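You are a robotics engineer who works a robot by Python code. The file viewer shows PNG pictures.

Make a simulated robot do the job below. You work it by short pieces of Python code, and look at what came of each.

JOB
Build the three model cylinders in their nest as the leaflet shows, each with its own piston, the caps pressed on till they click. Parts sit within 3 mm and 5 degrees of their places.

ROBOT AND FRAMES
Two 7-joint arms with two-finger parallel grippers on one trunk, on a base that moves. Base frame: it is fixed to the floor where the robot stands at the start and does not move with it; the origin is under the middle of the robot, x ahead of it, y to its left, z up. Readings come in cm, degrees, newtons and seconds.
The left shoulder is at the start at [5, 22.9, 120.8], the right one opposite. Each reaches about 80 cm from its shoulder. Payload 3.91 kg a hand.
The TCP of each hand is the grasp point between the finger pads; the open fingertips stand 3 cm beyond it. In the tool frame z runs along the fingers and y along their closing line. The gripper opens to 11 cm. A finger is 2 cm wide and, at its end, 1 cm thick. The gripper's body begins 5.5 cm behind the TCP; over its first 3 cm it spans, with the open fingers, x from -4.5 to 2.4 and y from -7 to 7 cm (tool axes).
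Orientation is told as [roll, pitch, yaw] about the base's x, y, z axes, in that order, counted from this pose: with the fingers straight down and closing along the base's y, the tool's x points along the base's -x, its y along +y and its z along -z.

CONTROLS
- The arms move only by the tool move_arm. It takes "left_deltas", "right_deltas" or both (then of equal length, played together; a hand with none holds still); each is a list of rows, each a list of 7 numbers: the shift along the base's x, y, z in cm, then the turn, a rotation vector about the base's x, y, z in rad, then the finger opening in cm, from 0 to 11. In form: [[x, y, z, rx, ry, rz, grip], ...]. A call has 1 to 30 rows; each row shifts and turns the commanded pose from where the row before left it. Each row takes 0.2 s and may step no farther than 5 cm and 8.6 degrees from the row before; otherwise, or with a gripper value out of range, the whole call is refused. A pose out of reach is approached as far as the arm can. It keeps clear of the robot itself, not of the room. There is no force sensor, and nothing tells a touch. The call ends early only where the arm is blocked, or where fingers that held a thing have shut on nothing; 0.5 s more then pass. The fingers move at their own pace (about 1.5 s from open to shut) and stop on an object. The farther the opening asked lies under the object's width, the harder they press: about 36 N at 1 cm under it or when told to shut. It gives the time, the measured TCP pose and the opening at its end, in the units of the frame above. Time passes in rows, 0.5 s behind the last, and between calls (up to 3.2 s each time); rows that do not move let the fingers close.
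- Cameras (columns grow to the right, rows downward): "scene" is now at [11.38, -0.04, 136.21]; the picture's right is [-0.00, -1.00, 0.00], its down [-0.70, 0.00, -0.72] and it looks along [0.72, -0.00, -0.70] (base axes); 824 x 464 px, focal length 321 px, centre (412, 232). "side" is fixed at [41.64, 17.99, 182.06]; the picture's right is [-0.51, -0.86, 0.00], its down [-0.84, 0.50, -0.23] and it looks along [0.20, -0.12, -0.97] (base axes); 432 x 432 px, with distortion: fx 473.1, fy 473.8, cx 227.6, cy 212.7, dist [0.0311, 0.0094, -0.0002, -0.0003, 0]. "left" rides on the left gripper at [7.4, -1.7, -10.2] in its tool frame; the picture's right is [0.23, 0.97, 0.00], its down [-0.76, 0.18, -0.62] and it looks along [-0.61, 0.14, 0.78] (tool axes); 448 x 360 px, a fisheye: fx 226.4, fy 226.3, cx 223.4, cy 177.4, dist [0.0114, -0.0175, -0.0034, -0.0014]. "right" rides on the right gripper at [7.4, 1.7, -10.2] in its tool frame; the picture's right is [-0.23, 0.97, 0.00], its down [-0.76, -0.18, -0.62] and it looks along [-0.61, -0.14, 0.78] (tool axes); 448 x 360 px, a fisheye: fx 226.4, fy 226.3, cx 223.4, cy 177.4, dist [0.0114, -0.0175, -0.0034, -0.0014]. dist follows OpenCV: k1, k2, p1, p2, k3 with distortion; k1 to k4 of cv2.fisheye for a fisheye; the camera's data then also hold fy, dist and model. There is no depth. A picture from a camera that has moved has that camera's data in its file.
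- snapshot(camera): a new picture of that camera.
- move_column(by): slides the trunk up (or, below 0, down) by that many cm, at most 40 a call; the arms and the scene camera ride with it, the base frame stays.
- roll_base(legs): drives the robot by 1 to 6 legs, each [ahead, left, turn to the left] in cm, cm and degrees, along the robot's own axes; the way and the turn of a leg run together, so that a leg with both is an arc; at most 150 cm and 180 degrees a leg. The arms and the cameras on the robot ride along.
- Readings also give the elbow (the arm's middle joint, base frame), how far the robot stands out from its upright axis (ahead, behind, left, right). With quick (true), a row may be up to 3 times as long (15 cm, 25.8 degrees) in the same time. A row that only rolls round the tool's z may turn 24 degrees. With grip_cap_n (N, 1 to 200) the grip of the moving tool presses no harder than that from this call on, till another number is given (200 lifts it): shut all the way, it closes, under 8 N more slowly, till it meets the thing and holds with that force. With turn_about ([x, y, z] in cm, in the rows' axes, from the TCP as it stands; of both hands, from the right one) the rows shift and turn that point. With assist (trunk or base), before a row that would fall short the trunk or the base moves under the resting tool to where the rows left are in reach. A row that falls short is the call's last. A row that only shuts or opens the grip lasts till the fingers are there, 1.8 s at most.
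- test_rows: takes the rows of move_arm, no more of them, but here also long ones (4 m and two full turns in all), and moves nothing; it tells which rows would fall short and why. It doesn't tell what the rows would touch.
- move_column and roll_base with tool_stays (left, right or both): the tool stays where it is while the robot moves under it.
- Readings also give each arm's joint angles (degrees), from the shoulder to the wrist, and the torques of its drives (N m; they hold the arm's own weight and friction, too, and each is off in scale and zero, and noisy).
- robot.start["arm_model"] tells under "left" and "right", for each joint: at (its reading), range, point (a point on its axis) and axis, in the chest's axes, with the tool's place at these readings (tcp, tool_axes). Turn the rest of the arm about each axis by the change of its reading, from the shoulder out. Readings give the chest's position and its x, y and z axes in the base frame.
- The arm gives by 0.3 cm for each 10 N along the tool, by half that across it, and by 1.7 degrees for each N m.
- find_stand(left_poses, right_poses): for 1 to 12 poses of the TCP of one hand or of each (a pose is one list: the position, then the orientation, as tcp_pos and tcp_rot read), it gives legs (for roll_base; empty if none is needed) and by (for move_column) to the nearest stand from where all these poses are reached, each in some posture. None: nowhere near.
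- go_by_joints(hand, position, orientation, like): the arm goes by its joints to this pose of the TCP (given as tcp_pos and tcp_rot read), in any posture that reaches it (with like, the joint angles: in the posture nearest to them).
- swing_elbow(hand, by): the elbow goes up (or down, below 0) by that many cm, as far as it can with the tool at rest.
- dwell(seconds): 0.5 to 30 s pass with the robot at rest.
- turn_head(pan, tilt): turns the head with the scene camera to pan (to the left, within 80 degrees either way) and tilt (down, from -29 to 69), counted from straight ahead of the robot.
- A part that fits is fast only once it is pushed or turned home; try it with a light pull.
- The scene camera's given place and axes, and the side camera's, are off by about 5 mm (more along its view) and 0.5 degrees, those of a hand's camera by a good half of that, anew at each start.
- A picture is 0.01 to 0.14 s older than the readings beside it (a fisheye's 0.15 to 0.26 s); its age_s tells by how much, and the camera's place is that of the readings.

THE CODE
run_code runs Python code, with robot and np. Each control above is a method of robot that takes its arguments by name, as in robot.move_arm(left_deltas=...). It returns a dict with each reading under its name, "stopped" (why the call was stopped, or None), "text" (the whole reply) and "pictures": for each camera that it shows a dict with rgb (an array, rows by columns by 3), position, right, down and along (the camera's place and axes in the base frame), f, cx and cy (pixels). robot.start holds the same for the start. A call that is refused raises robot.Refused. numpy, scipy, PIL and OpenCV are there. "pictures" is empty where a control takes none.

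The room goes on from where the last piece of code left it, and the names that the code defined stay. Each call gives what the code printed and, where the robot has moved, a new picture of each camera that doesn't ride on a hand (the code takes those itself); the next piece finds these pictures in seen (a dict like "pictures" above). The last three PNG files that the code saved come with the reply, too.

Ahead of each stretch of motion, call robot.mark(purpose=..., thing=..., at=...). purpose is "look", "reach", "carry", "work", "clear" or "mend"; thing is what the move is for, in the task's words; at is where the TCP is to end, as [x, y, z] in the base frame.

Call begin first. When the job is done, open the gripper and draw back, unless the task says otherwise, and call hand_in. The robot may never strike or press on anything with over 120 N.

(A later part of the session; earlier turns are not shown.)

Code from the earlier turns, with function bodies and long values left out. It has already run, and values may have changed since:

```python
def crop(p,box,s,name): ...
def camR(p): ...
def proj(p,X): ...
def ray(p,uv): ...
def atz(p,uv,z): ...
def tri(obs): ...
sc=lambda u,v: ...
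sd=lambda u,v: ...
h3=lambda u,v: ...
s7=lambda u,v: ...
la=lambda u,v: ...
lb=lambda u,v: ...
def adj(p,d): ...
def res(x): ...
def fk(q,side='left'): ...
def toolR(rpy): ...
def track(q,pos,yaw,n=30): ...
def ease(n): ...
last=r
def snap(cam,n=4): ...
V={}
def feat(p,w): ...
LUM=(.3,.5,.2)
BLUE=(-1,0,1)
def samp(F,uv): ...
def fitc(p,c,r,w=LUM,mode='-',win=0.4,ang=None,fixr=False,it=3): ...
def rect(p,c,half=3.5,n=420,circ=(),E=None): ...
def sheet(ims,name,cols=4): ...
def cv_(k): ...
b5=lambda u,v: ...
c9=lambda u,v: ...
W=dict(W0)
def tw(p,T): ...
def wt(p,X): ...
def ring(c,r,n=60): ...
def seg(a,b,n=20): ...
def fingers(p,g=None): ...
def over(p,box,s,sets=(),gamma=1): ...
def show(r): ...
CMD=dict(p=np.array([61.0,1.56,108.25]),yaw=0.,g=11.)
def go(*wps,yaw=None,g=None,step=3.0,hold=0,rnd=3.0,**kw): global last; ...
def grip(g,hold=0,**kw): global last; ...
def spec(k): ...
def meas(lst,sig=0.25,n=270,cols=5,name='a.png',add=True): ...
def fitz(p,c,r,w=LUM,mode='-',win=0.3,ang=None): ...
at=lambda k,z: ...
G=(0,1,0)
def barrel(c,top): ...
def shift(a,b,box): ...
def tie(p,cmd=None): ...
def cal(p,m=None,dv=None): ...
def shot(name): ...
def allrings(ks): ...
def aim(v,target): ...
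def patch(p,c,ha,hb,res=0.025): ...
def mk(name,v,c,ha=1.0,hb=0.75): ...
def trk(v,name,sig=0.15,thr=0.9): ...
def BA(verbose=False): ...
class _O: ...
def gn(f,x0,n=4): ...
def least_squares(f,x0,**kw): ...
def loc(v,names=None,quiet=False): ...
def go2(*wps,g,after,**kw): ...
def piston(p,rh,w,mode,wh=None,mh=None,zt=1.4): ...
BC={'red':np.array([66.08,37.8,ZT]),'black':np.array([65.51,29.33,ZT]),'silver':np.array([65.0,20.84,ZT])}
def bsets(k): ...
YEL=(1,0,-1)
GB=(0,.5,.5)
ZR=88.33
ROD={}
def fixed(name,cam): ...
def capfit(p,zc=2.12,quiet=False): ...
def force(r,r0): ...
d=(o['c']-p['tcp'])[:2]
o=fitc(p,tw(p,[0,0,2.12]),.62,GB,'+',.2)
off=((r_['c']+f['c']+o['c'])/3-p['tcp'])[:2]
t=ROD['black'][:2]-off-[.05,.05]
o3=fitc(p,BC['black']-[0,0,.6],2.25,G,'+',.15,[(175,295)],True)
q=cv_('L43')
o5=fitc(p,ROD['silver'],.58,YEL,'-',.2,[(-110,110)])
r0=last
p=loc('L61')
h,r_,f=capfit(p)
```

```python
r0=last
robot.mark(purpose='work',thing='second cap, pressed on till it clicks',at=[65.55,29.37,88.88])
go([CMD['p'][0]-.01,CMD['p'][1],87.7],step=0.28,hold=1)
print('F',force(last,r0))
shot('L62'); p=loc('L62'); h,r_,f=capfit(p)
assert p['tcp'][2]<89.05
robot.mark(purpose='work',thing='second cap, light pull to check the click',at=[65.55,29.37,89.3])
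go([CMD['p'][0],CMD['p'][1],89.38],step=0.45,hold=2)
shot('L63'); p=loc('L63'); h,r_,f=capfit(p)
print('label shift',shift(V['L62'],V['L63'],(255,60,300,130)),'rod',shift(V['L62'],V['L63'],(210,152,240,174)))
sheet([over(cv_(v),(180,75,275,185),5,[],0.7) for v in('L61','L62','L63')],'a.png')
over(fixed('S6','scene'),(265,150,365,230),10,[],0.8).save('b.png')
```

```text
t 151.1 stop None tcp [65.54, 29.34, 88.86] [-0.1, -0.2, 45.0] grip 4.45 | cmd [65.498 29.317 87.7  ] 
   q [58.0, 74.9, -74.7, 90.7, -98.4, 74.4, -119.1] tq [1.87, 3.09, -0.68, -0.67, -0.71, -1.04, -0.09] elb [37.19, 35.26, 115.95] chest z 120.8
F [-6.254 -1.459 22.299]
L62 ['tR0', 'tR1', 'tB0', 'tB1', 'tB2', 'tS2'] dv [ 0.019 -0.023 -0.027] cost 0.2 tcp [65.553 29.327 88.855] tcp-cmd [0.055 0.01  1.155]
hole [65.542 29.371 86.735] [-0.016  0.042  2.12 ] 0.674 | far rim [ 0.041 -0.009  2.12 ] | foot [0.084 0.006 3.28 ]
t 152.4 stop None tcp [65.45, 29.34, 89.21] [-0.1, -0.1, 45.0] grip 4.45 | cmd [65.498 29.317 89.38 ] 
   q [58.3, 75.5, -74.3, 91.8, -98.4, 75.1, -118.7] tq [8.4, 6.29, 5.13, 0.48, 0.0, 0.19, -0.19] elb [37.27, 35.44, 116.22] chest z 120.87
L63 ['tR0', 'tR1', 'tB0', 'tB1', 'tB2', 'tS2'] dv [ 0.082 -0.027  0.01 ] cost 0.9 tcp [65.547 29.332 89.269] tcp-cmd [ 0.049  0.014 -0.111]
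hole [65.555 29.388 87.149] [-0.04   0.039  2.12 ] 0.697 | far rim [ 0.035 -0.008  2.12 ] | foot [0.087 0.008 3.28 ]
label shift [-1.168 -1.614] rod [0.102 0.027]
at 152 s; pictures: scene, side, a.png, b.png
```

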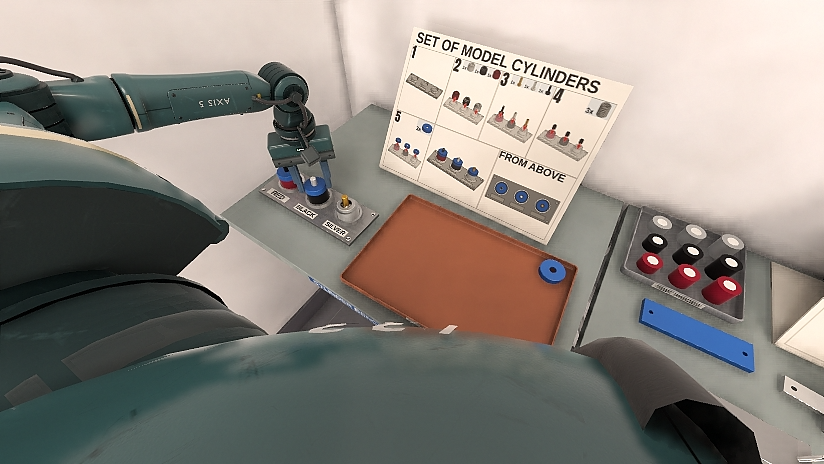

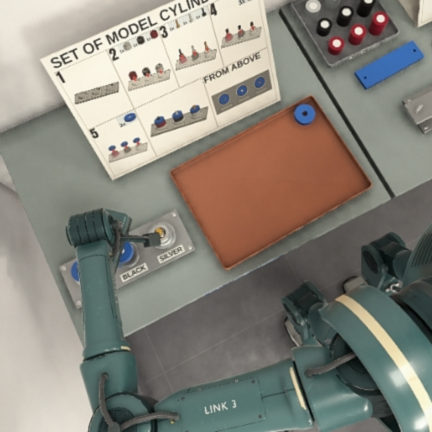

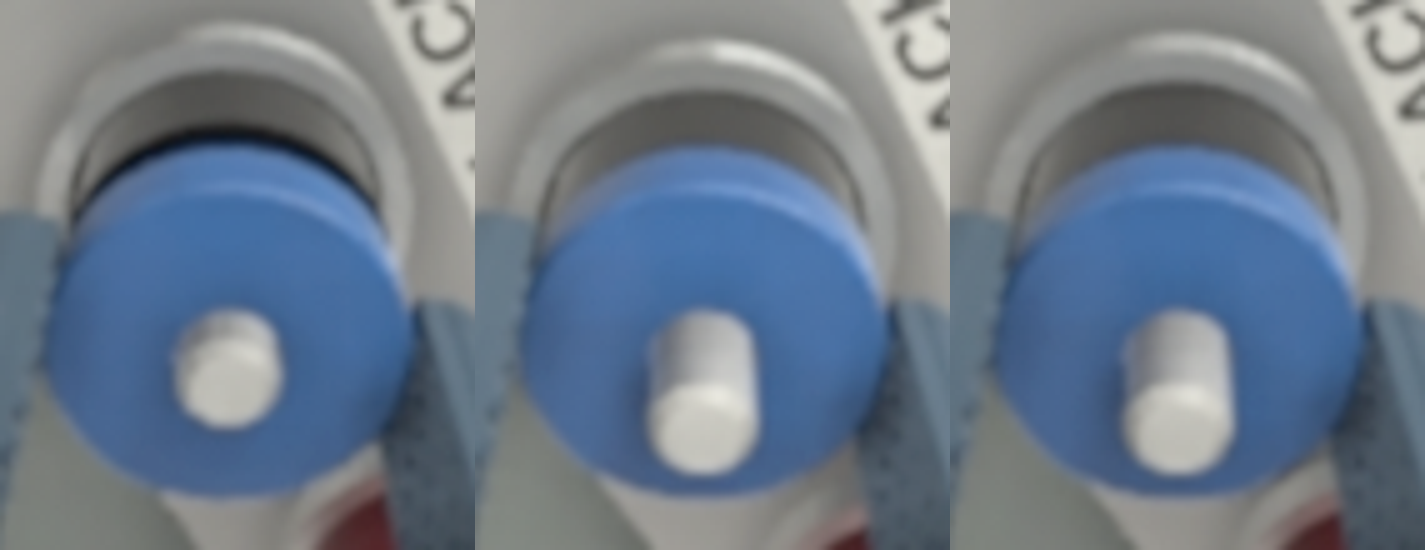

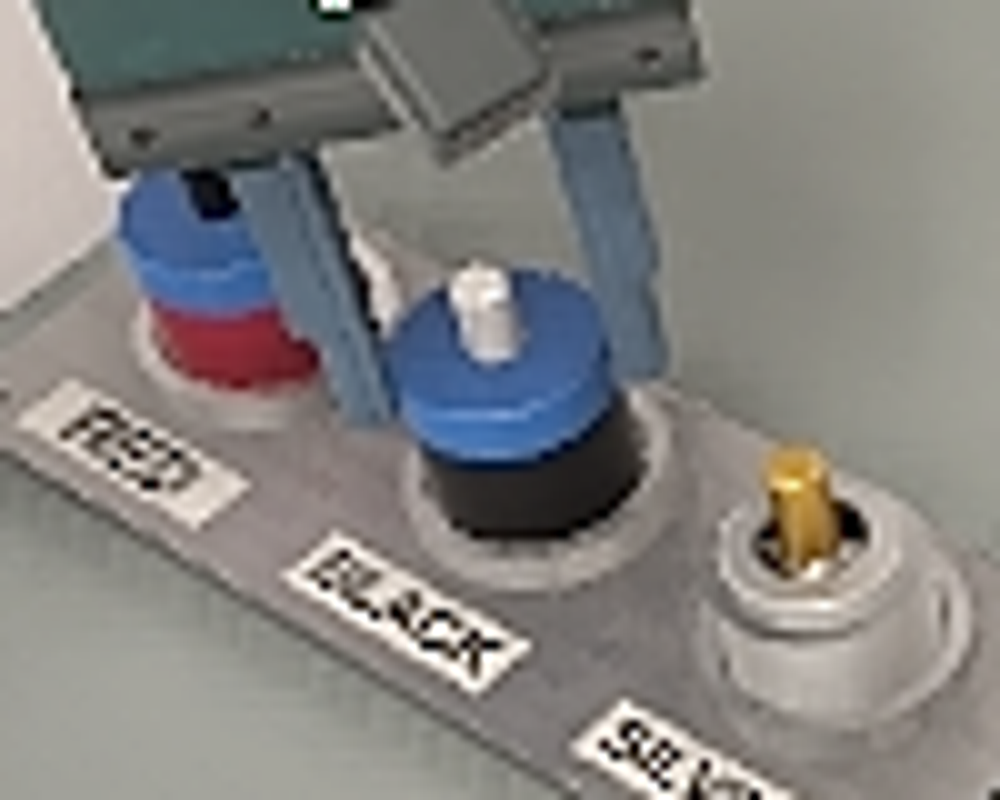

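```python
go([CMD['p'][0],CMD['p'][1],88.82],step=0.25)
robot.mark(purpose='clear',thing='black cylinder',at=list(CMD['p']+[0,0,5.5]))
grip(5.3)
shot('L64'); p=loc('L64')
o=fitc(p,np.r_[BC['black'][:2],86.75],2.27,BLUE,'-',.25,[(-10,30),(80,110)],True); print('cap on black',o['c'],o['r'])
def foot(c,yaw,g):
    R=toolR([0,0,yaw]); L=[]
    for s in(-1,1):
        P=[(-1,s*g/2,0),(1,s*g/2,0),(1,s*(g/2+1),0),(-1,s*(g/2+1),0)]
        L+=[seg(a,b,12) for a,b in zip(P,P[1:]+P[:1])]
    return c+np.vstack(L)@R.T
cc=np.r_[W['capC'][:2],83.17]
sheet([rect(cv_(v),cc+[.5,-1,0],4.5,450,[(cc,2.27)],foot(cc,33,5.3)) for v in('L8','S1','side0')],'a.png')
print(W['capC'])
```

```text
t 153.2 stop None tcp [65.57, 29.41, 88.95] [-0.1, -0.2, 44.9] grip 4.45 | cmd [65.498 29.317 88.82 ] 
   q [57.9, 75.2, -74.5, 91.5, -98.6, 74.5, -118.7] tq [6.8, 5.54, 3.92, 0.42, -0.09, -0.04, -0.1] elb [37.46, 35.61, 116.11] chest z 120.89
t 154.0 stop None tcp [65.5, 29.43, 88.8] [0.0, 0.1, 44.9] grip 5.28 | cmd [65.498 29.317 88.82 ] 
   q [57.9, 75.1, -74.5, 91.1, -98.4, 74.6, -119.1] tq [7.71, 6.98, 4.77, 0.51, 0.09, 0.18, -0.15] elb [37.27, 35.73, 116.19] chest z 120.88
L64 ['tB0', 'tB1', 'tB2', 'tS2'] dv [ 0.068 -0.084 -0.088] cost 2.2 tcp [65.57  29.309 88.728] tcp-cmd [ 0.072 -0.008 -0.092]
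cap on black [65.545 29.299 86.75 ] 2.27
[ 72.994 -20.168  83.407]
at 154 s; pictures: scene, side, a.png
```

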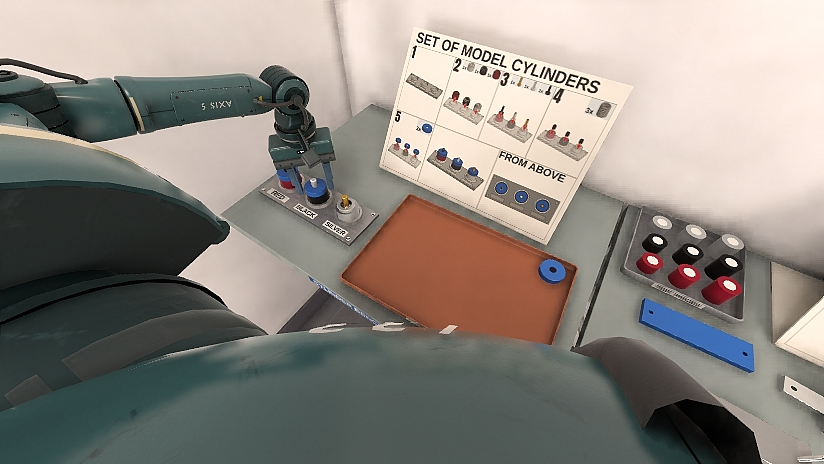

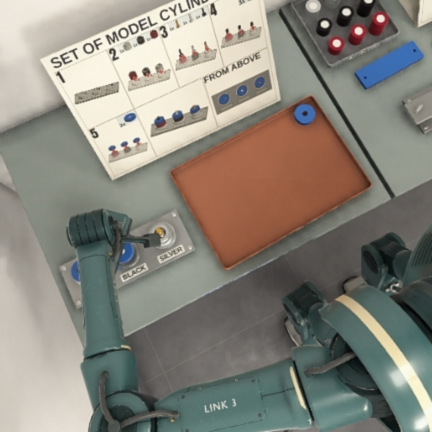

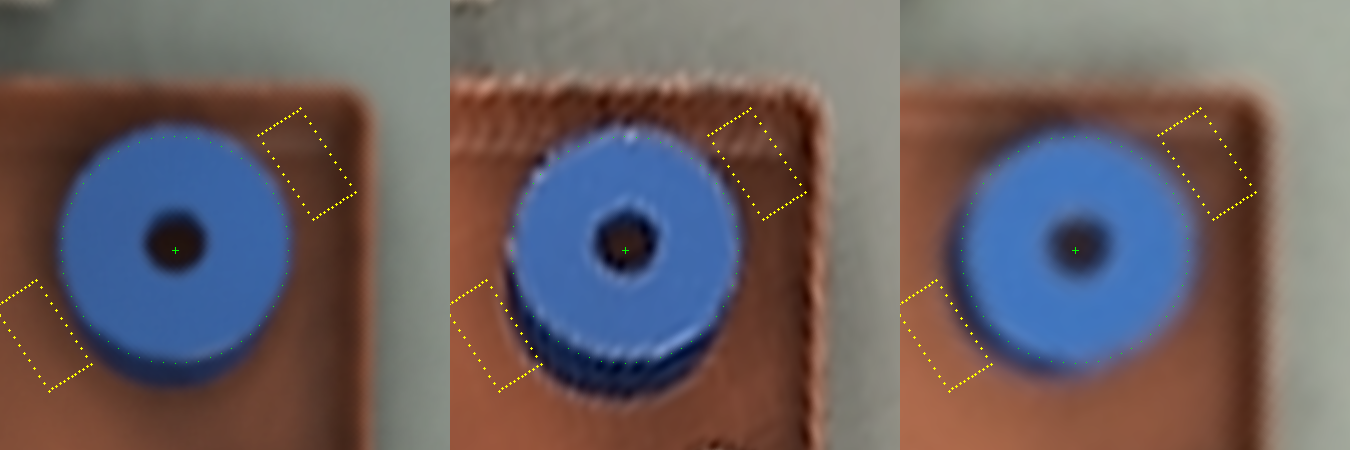

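```python
c=W['capC']; u=np.array([-np.sin(np.radians(35)),np.cos(np.radians(35)),0])
t=c+0.1*u+[-.03,-.1,0]
robot.mark(purpose='reach',thing='third cap',at=[c[0],c[1],85.55])
go(CMD['p']+[0,0,6.5],[t[0],t[1],94],[t[0],t[1],87.2],yaw=35,step=2.9,hold=1)
```

```text
t 158.8 stop None tcp [73.06, -20.16, 87.04] [0.2, 0.1, 35.2] grip 5.28 | cmd [ 72.907 -20.186  87.2  ] 
   q [69.0, 2.7, -85.7, 65.4, -110.4, 84.4, -81.9] tq [13.36, -1.15, 3.81, 2.18, -0.08, 0.18, -0.04] elb [57.61, 5.5, 110.03] chest z 120.85
at 159 s; pictures: scene, side
```

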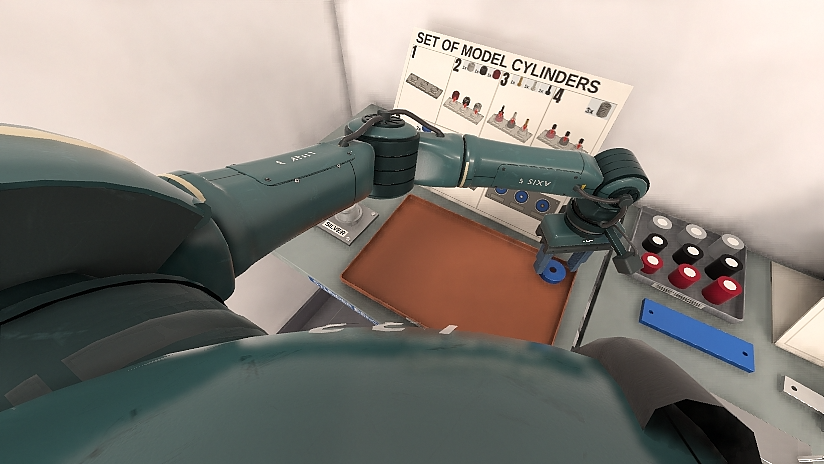

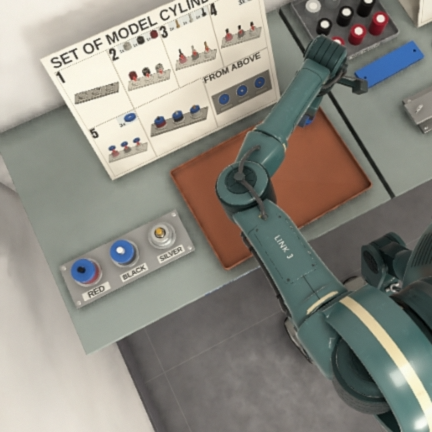

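```python
p=shot('L65')
o=fitc(p,W['capC'],.6,GB,'+',.25); print('hole',o['c'],o['r'],wt(p,o['c']),p['tcp']-CMD['p'])
o2=fitc(p,W['capC'],2.25,BLUE,'-',.25,[(-20,115)]); print('top rim',o2['c'],o2['r'],wt(p,o2['c']))
cc=np.r_[p['tcp'][:2],83.17]
sheet([rect(p,cc+[.5,-1,0],4.5,640,[(o['c'],2.27)],foot(cc,35,5.28)),over(p,(140,50,300,210),4,[fingers(p)])],'a.png')
```

```text
hole [ 72.886 -20.249  83.407] 0.5910221482998231 [ 0.165 -0.007  3.646] [ 0.122  0.034 -0.148]
top rim [ 72.904 -20.27   83.407] 2.232891477601836 [ 0.163 -0.034  3.646]
at 159 s; pictures: a.png
```

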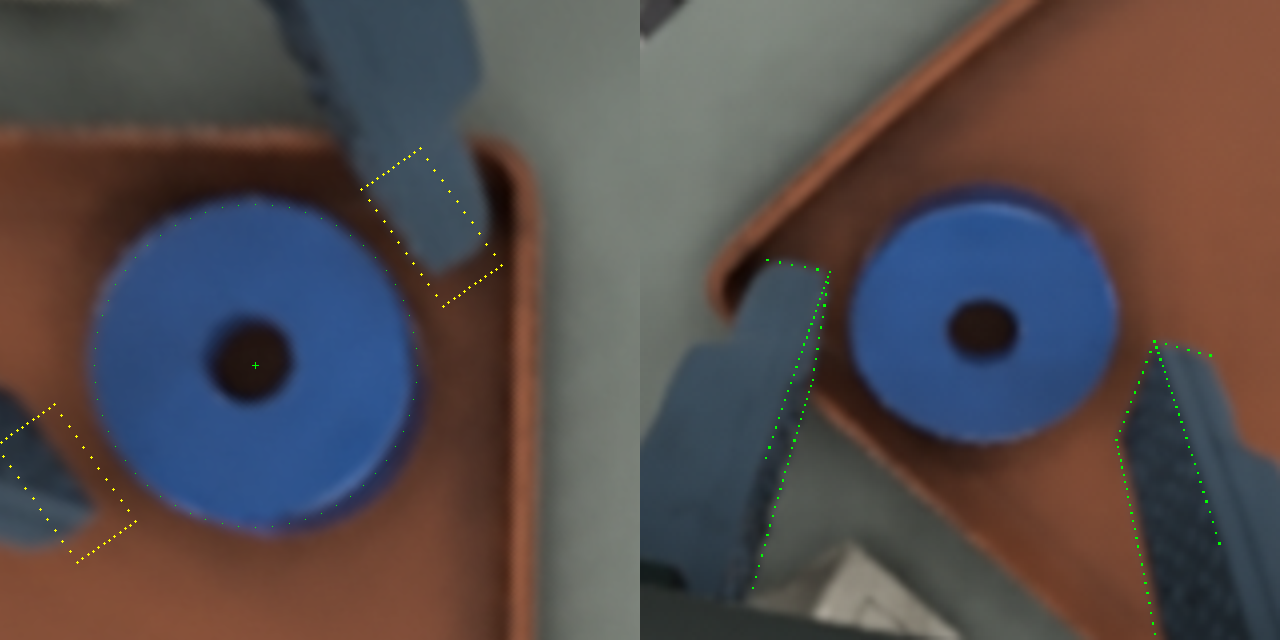

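```python
r0=last
go(CMD['p']+[-.1,.09,-.5],CMD['p']+[-.1,.09,-1.68],step=0.45)
print(force(last,r0)); assert last['left_tcp_pos'][2]<85.8
grip(3.0)
p=shot('L66'); h,r_,f=capfit(p)
o=fitc(p,tw(p,[0,0,2.12]),.62,GB,'+',.2); print('hole by brightness',wt(p,o['c']),o['r'])
over(p,(140,60,320,210),5,[np.vstack([ring(x['c'],x['r']) for x in(h,r_,f)]),fingers(p)]).save('a.png')
assert 4.2<last['left_grip_width']<4.7
T=wt(p,(r_['c']+f['c']+o['c'])/3); assert np.abs(T[:2]).max()<.3
off=(toolR([0,0,45])@T)[:2]; ROD['silver']=np.array([64.96,20.84,ZR])
t=ROD['silver'][:2]-off-[.05,.02]; print(off,t)
robot.mark(purpose='carry',thing='third cap',at=[t[0],t[1],88.88])
go(CMD['p']+[0,0,9],[t[0],t[1],94.7],[t[0],t[1],92.4],yaw=45,step=2.7,hold=1)
```

```text
t 160.1 stop None tcp [72.85, -19.99, 85.53] [0.2, 0.1, 35.3] grip 5.28 | cmd [ 72.807 -20.096  85.52 ] 
   q [67.6, 2.5, -86.5, 64.2, -111.2, 82.6, -82.5] tq [13.29, -2.26, 3.55, 1.41, -0.06, 0.12, -0.15] elb [57.78, 5.18, 109.02] chest z 120.85
[-0.254  0.255  1.002]
t 160.6 stop None tcp [72.85, -19.99, 85.52] [0.2, 0.1, 35.2] grip 4.49 | cmd [ 72.807 -20.096  85.52 ] 
   q [67.6, 2.5, -86.5, 64.2, -111.2, 82.6, -82.5] tq [13.42, -1.88, 3.93, 1.79, 0.02, 0.23, -0.11] elb [57.78, 5.18, 109.02] chest z 120.85
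hole [ 72.796 -20.     83.413] [0.028 0.004 2.12 ] 0.556 | far rim [-0.07   0.008  2.12 ] | foot [0.021 0.022 3.28 ]
hole by brightness [-0.051  0.02   2.12 ] 0.6216128169281439
[0.012 0.035] [64.898 20.785]
t 165.0 stop None tcp [65.05, 20.92, 92.19] [0.3, 0.1, 45.0] grip 4.49 | cmd [64.898 20.785 92.4  ] 
   q [63.4, 72.3, -75.9, 104.8, -100.6, 81.4, -102.7] tq [8.07, 4.48, 4.71, 1.04, -0.04, 0.16, -0.1] elb [38.95, 34.59, 116.18] chest z 121.07
at 165 s; pictures: scene, side, a.png
```

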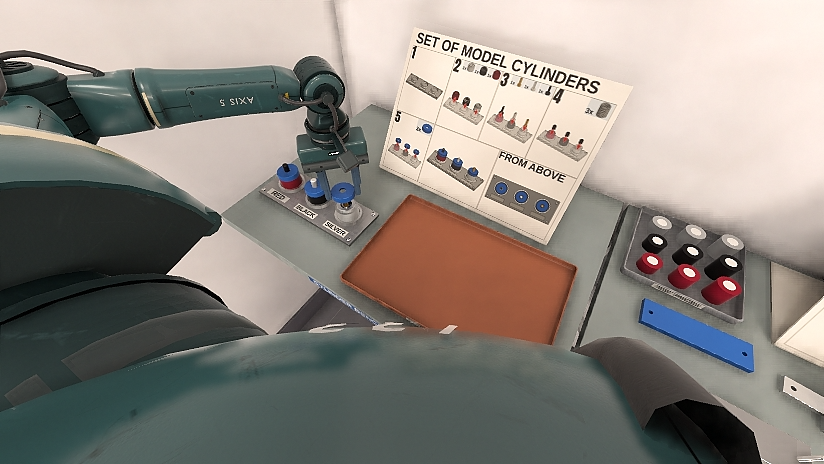

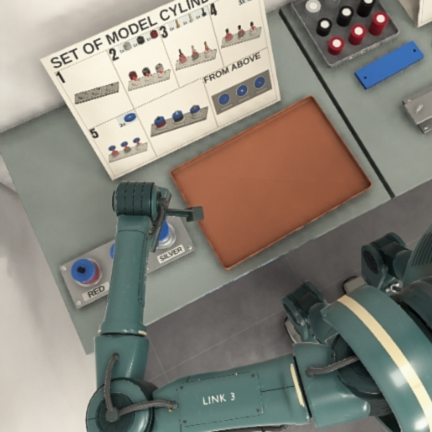

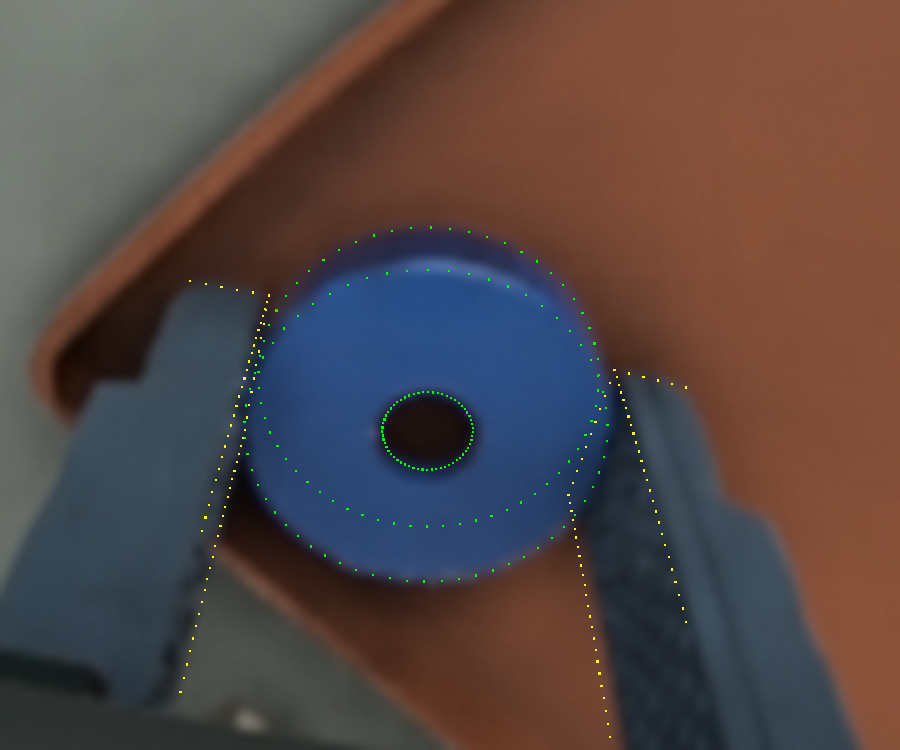

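```python
shot('L67'); p=loc('L67')
h,r_,f=capfit(p); print((r_['c']+f['c'])/2)
q=cv_('L48'); o5=fitc(q,ROD['silver'],.57,YEL,'-',.15,[(-30,140)]); print('rod L48',o5['c'],o5['r'])
for v in('L60','L61'):
    q=cv_(v); o6=fitc(q,ROD['silver'],.58,YEL,'-',.2,[(-80,110)]); print(v,o6['c'],o6['r'])
over(p,(150,50,310,200),6,[np.vstack([ring(x['c'],x['r']) for x in(h,r_,f)]),bsets('silver'),ring(ROD['silver'],.56)],0.8).save('a.png')
```

```text
L67 ['tB0', 'tS2', 'tS0', 'tS1'] dv [-0.131  0.001  0.207] cost 10.5 tcp [64.909 20.907 92.425] tcp-cmd [0.01  0.122 0.025]
hole [64.875 20.922 90.305] [0.01  0.023 2.12 ] 0.618 | far rim [-0.042  0.045  2.12 ] | foot [0.023 0.007 3.28 ]
[64.883 20.94  89.725]
rod L48 [64.981 20.841 88.33 ] 0.5255128810534525
L60 [64.943 20.877 88.33 ] 0.5830707576511145
L61 [64.942 20.902 88.33 ] 0.5735279806715367
at 165 s; pictures: a.png
```

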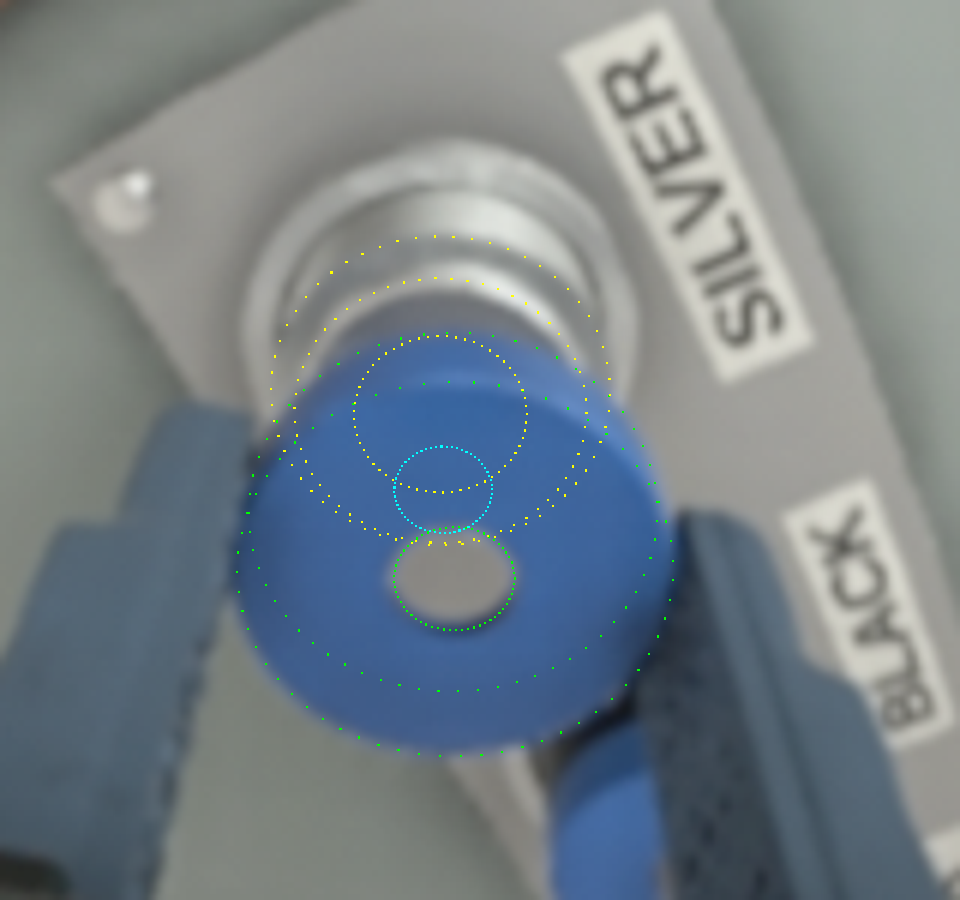

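```python
r0=last
go(CMD['p']+[.085,-.085,-.5],CMD['p']+[.085,-.085,-1.45],step=0.5,hold=1)
shot('L68'); p=loc('L68')
h,r_,f=capfit(p); print((r_['c']+f['c'])/2)
over(p,(170,70,290,190),7,[np.vstack([ring(x['c'],x['r']) for x in(r_,f)]),ring(BC['silver']-[0,0,.6],2.25),ring(ROD['silver'],.56)],0.8).save('a.png')
```

```text
t 165.9 stop None tcp [64.94, 20.77, 90.76] [0.3, 0.1, 45.0] grip 4.49 | cmd [64.983 20.7   90.95 ] 
   q [62.1, 71.5, -76.6, 103.7, -101.6, 79.6, -102.8] tq [8.26, 4.96, 4.67, 0.99, -0.09, 0.14, -0.08] elb [39.12, 34.65, 115.51] chest z 121.07
L68 ['tB0', 'tB1', 'tB2', 'tS2', 'tS0', 'tS1'] dv [0.063 0.005 0.171] cost 4.8 tcp [65.008 20.8   90.965] tcp-cmd [0.025 0.101 0.015]
hole [64.997 20.842 88.845] [-0.026  0.026  2.12 ] 0.608 | far rim [-0.032  0.008  2.12 ] | foot [-0.001  0.022  3.28 ]
[64.996 20.829 88.265]
at 166 s; pictures: scene, side, a.png
```

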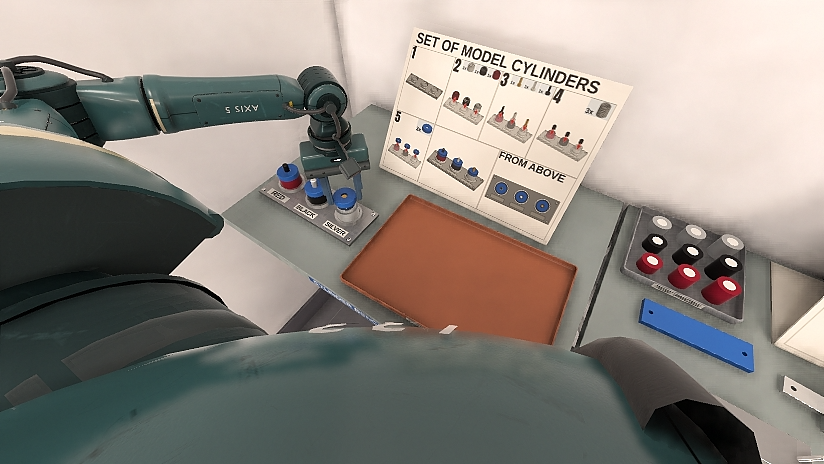

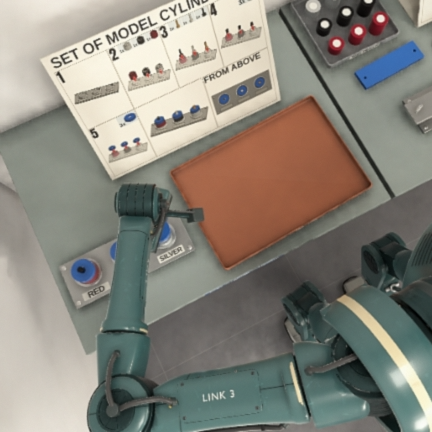

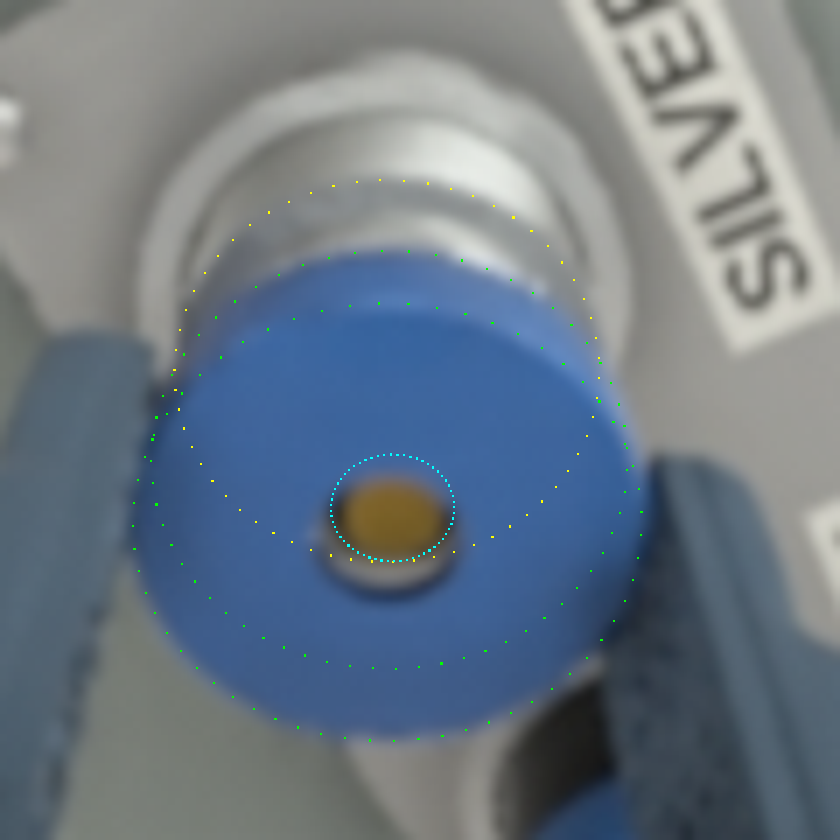

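```python
r0=last
robot.mark(purpose='work',thing='third cap, pressed on till it clicks',at=[65.0,20.81,88.88])
go(CMD['p']+[-.015,.01,-.2],[CMD['p'][0]-.015,CMD['p'][1]+.01,87.7],step=0.3,hold=1)
print('F',force(last,r0))
shot('L69'); p=loc('L69'); h,r_,f=capfit(p)
assert p['tcp'][2]<89.1
robot.mark(purpose='work',thing='third cap, light pull to check the click',at=[65.0,20.81,89.3])
go([CMD['p'][0],CMD['p'][1],89.38],step=0.45,hold=2)
shot('L70'); p=loc('L70'); h,r_,f=capfit(p)
print('label shift',shift(V['L69'],V['L70'],(255,60,300,130)),'rod',shift(V['L69'],V['L70'],(210,152,240,174)))
sheet([over(cv_(v),(180,75,275,185),6,[],0.8) for v in('L69','L70')],'a.png')
over(fixed('S7','scene'),(270,155,380,240),10,[],0.9).save('b.png')
```

```text
t 168.4 stop None tcp [65.04, 20.9, 88.84] [0.1, -0.3, 45.0] grip 4.49 | cmd [64.968 20.71  87.7  ] 
   q [59.8, 70.3, -77.4, 101.9, -103.4, 76.8, -102.9] tq [1.18, 0.03, -0.9, -0.1, -0.25, -1.4, -0.07] elb [39.54, 34.5, 115.11] chest z 120.89
F [-6.401  3.21  25.515]
L69 ['tB0', 'tB1', 'tB2', 'tS2', 'tS0', 'tS1'] dv [-0.031 -0.095 -0.023] cost 2.0 tcp [64.991 20.791 88.827] tcp-cmd [0.023 0.082 1.127]
hole [65.058 20.888 86.707] [-0.105  0.017  2.121] 0.669 | far rim [-0.036  0.004  2.12 ] | foot [0.002 0.014 3.28 ]
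t 170.0 stop None tcp [65.16, 20.75, 89.16] [0.2, -0.2, 44.9] grip 4.49 | cmd [64.968 20.71  89.38 ] 
   q [60.2, 70.8, -77.0, 102.9, -103.2, 77.4, -102.5] tq [8.4, 4.8, 5.07, 2.0, 0.39, 0.16, -0.08] elb [39.33, 34.91, 115.54] chest z 120.82
L70 ['tB0', 'tB1', 'tB2', 'tS2', 'tS0', 'tS1'] dv [-0.111 -0.006 -0.049] cost 2.6 tcp [65.038 20.74  89.163] tcp-cmd [ 0.07   0.03  -0.217]
hole [65.105 20.848 87.043] [-0.115  0.022  2.121] 0.672 | far rim [-0.046  0.007  2.12 ] | foot [-0.     0.017  3.28 ]
label shift [-0.259 -1.16 ] rod [-0.066  0.018]
at 170 s; pictures: scene, side, a.png, b.png
```

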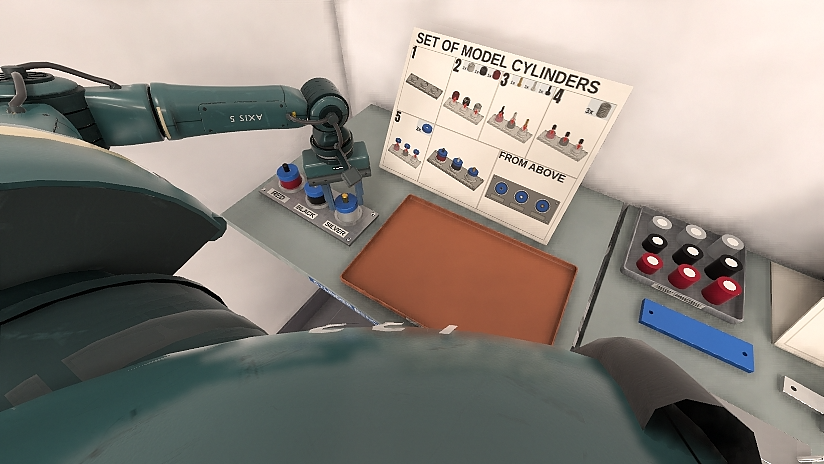

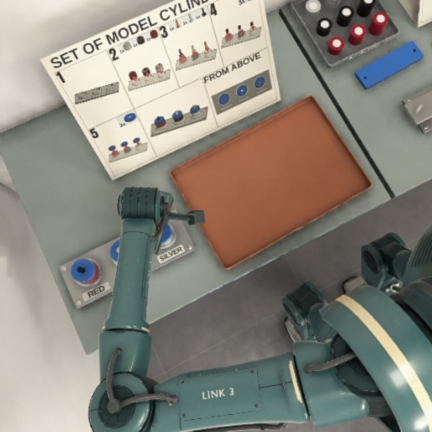

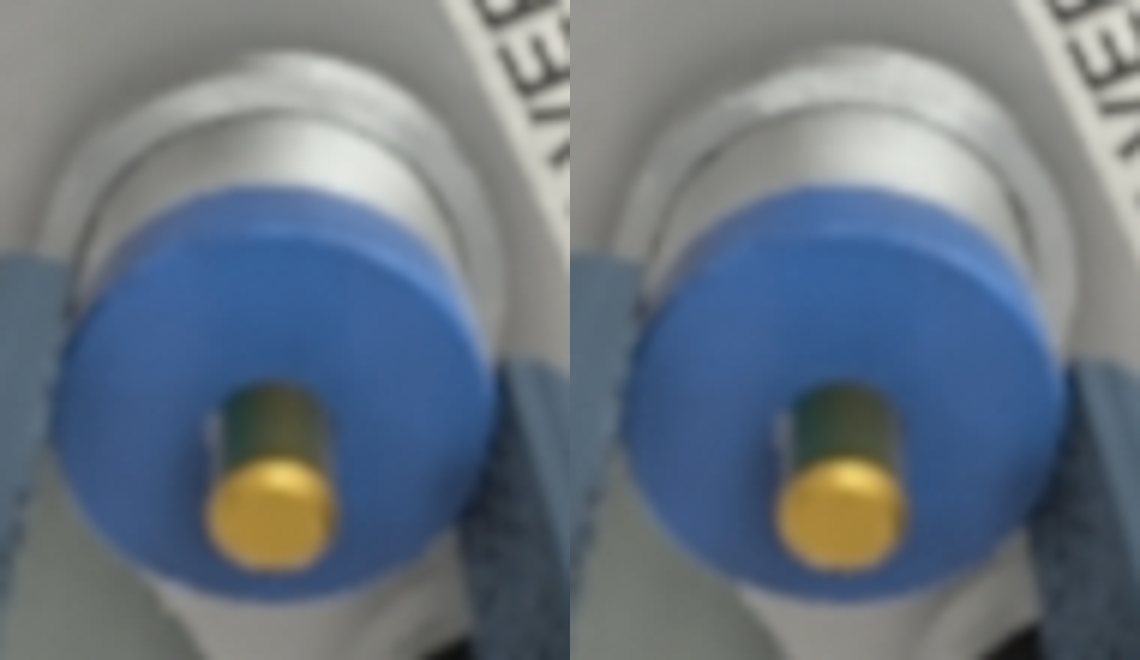

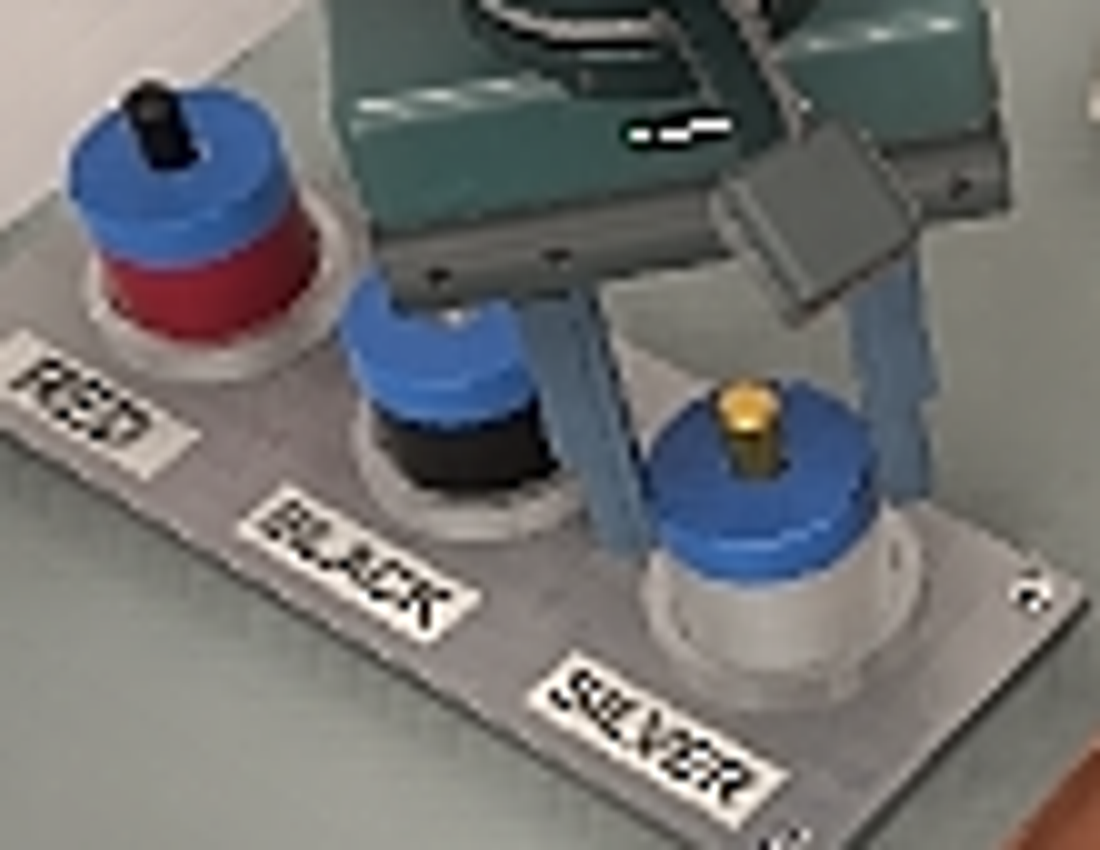

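```python
go([CMD['p'][0]-.02,CMD['p'][1]+.03,88.82],step=0.25)
robot.mark(purpose='clear',thing='finished cylinders',at=[61,1.5,106])
grip(6.2)
shot('L71'); p=loc('L71')
go(CMD['p']+[0,0,8],[61,1.5,106],step=2.6,rnd=4,hold=1)
```

```text
t 170.8 stop None tcp [65.12, 20.78, 88.87] [0.1, -0.1, 44.9] grip 4.49 | cmd [64.948 20.74  88.82 ] 
   q [59.8, 70.6, -77.1, 102.4, -103.3, 76.9, -102.8] tq [7.63, 4.01, 4.32, 1.26, -0.04, 0.0, -0.1] elb [39.09, 34.49, 115.28] chest z 120.83
t 171.6 stop None tcp [64.94, 20.83, 88.74] [0.1, -0.1, 44.9] grip 6.22 | cmd [64.948 20.74  88.82 ] 
   q [59.7, 70.6, -77.2, 102.4, -103.4, 76.8, -102.8] tq [8.27, 4.83, 4.53, 1.19, 0.0, 0.19, -0.13] elb [39.55, 34.54, 115.27] chest z 120.82
L71 ['tS2', 'tS0', 'tS1'] dv [ 0.087 -0.068 -0.004] cost 1.5 tcp [65.038 20.756 88.754] tcp-cmd [ 0.09   0.017 -0.066]
t 174.4 stop None tcp [60.99, 1.55, 105.87] [0.2, -0.2, 44.9] grip 6.22 | cmd [ 61.    1.5 106. ] 
   q [79.5, 49.8, -69.5, 122.6, -89.1, 104.3, -63.4] tq [9.53, 1.33, 4.26, -0.1, 0.01, 0.14, -0.15] elb [49.86, 28.59, 117.4] chest z 120.73
at 174 s; pictures: scene, side
```

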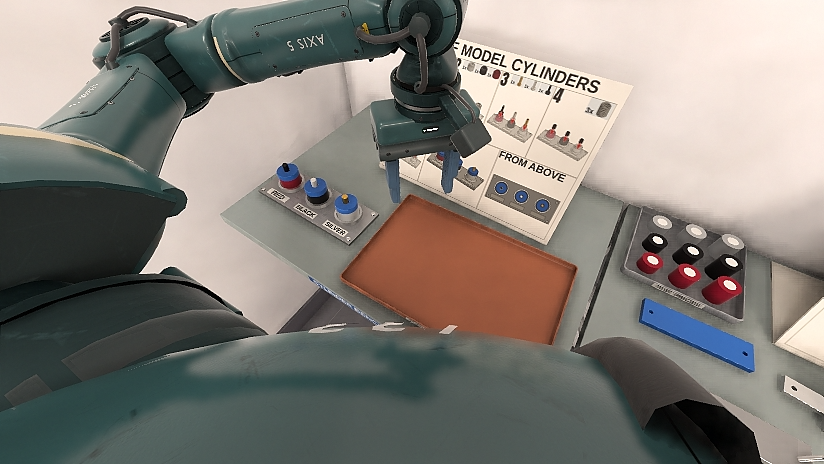

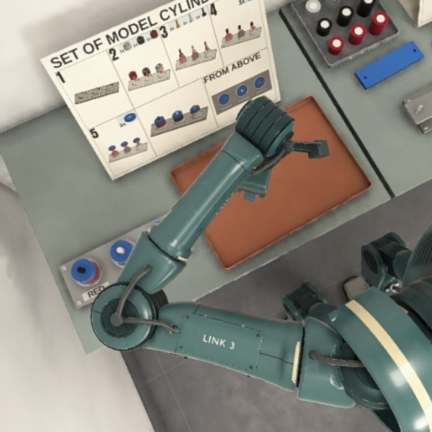

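```python
ps,pd=fixed('S8','scene'),fixed('D8','side')
ds=shift(V['S1'],V['S8'],(315,222,352,242)); print('scene drift',ds,'nest in side',shift(V['side0'],V['D8'],(75,285,112,305)),'tray in side',shift(V['side0'],V['D8'],(205,245,250,275)))
ps['cx']+=ds[0]; ps['cy']+=ds[1]
sets=[]
for n in('nR','nB','nS'):
    c=np.r_[W[n][:2],86.75]
    a=fitc(ps,c,2.27,BLUE,'-',.35,[(-30,20),(85,150)],True); b=fitc(pd,c,2.27,BLUE,'-',.35,[(-70,120)],True)
    print(n,'cap off ring centre: scene',(a['c']-c)[:2],round(a['rms'],3),'side',(b['c']-c)[:2],round(b['rms'],3))
    sets+=[ring(c,2.27,30),ring(np.r_[c[:2],88.33],.56,12)]
over(ps,(262,152,385,248),10,[np.vstack(sets)]).save('a.png')
over(pd,(55,205,195,310),8,[np.vstack(sets)]).save('b.png')
```

```text
scene drift [-0.008 -0.137] nest in side [-0.594 -1.828] tray in side [0.271 0.282]
nR cap off ring centre: scene [-0.103 -0.191] 0.011 side [-0.037 -0.062] 0.011
nB cap off ring centre: scene [-0.102 -0.099] 0.03 side [-0.033 -0.02 ] 0.011
nS cap off ring centre: scene [-0.049 -0.115] 0.011 side [ 0.122 -0.342] 0.068
at 174 s; pictures: a.png, b.png
```

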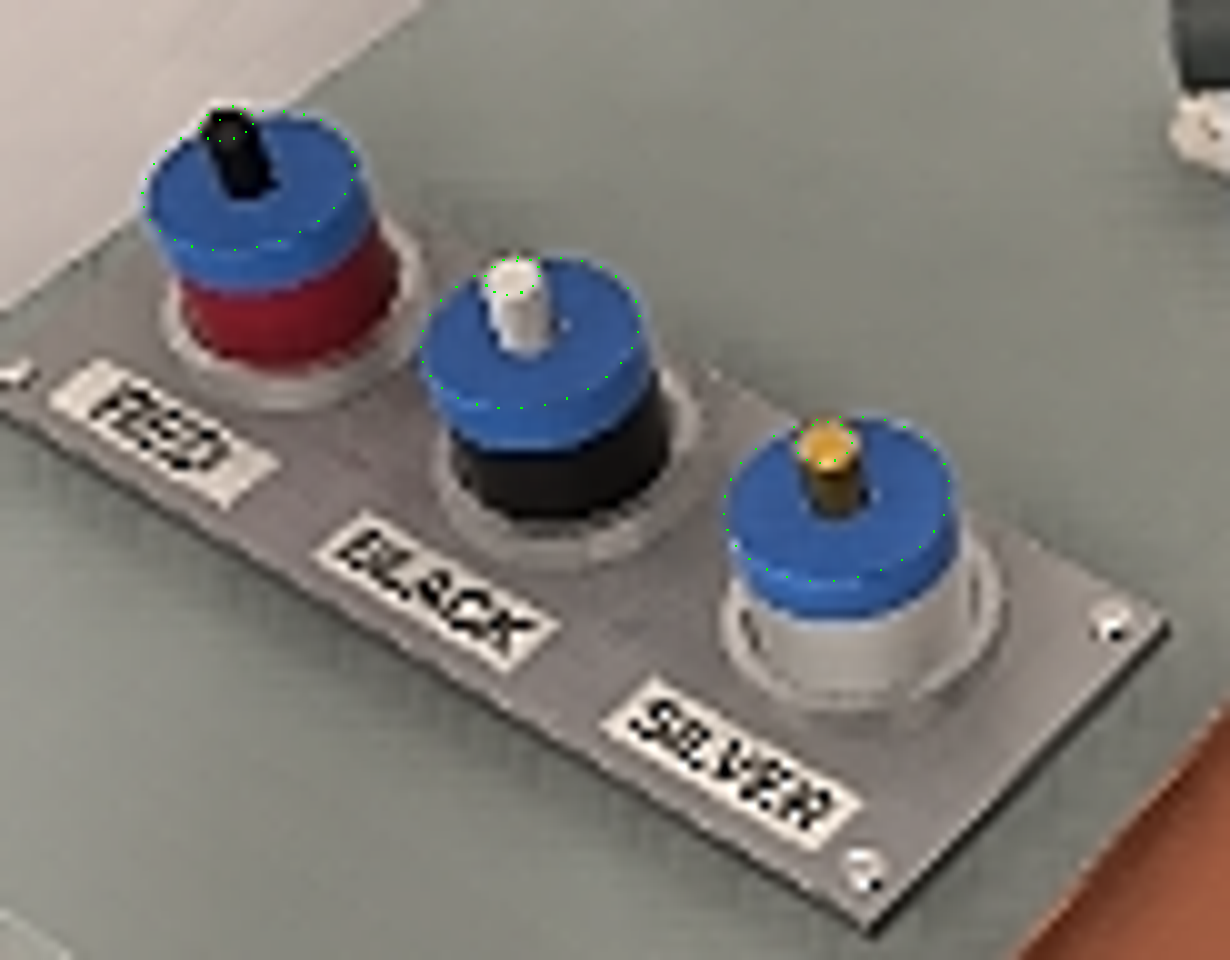

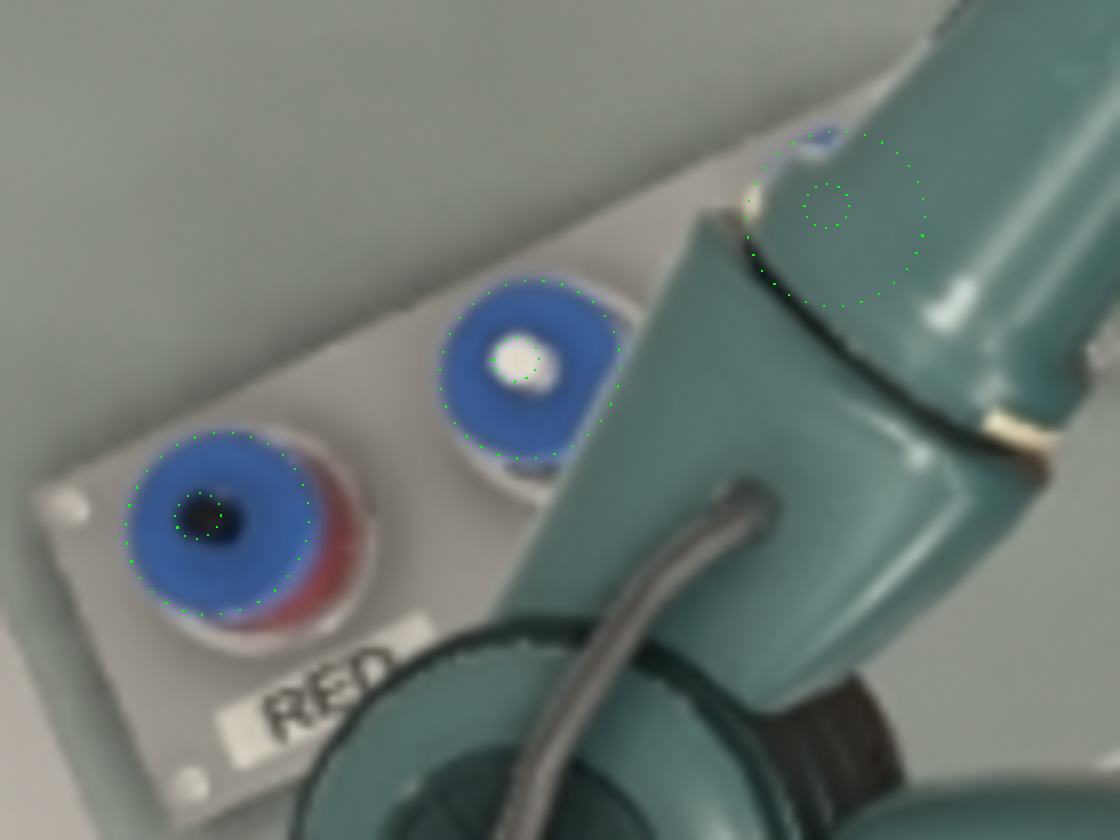

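Request:
hand_in()

```text
Handed in.
```

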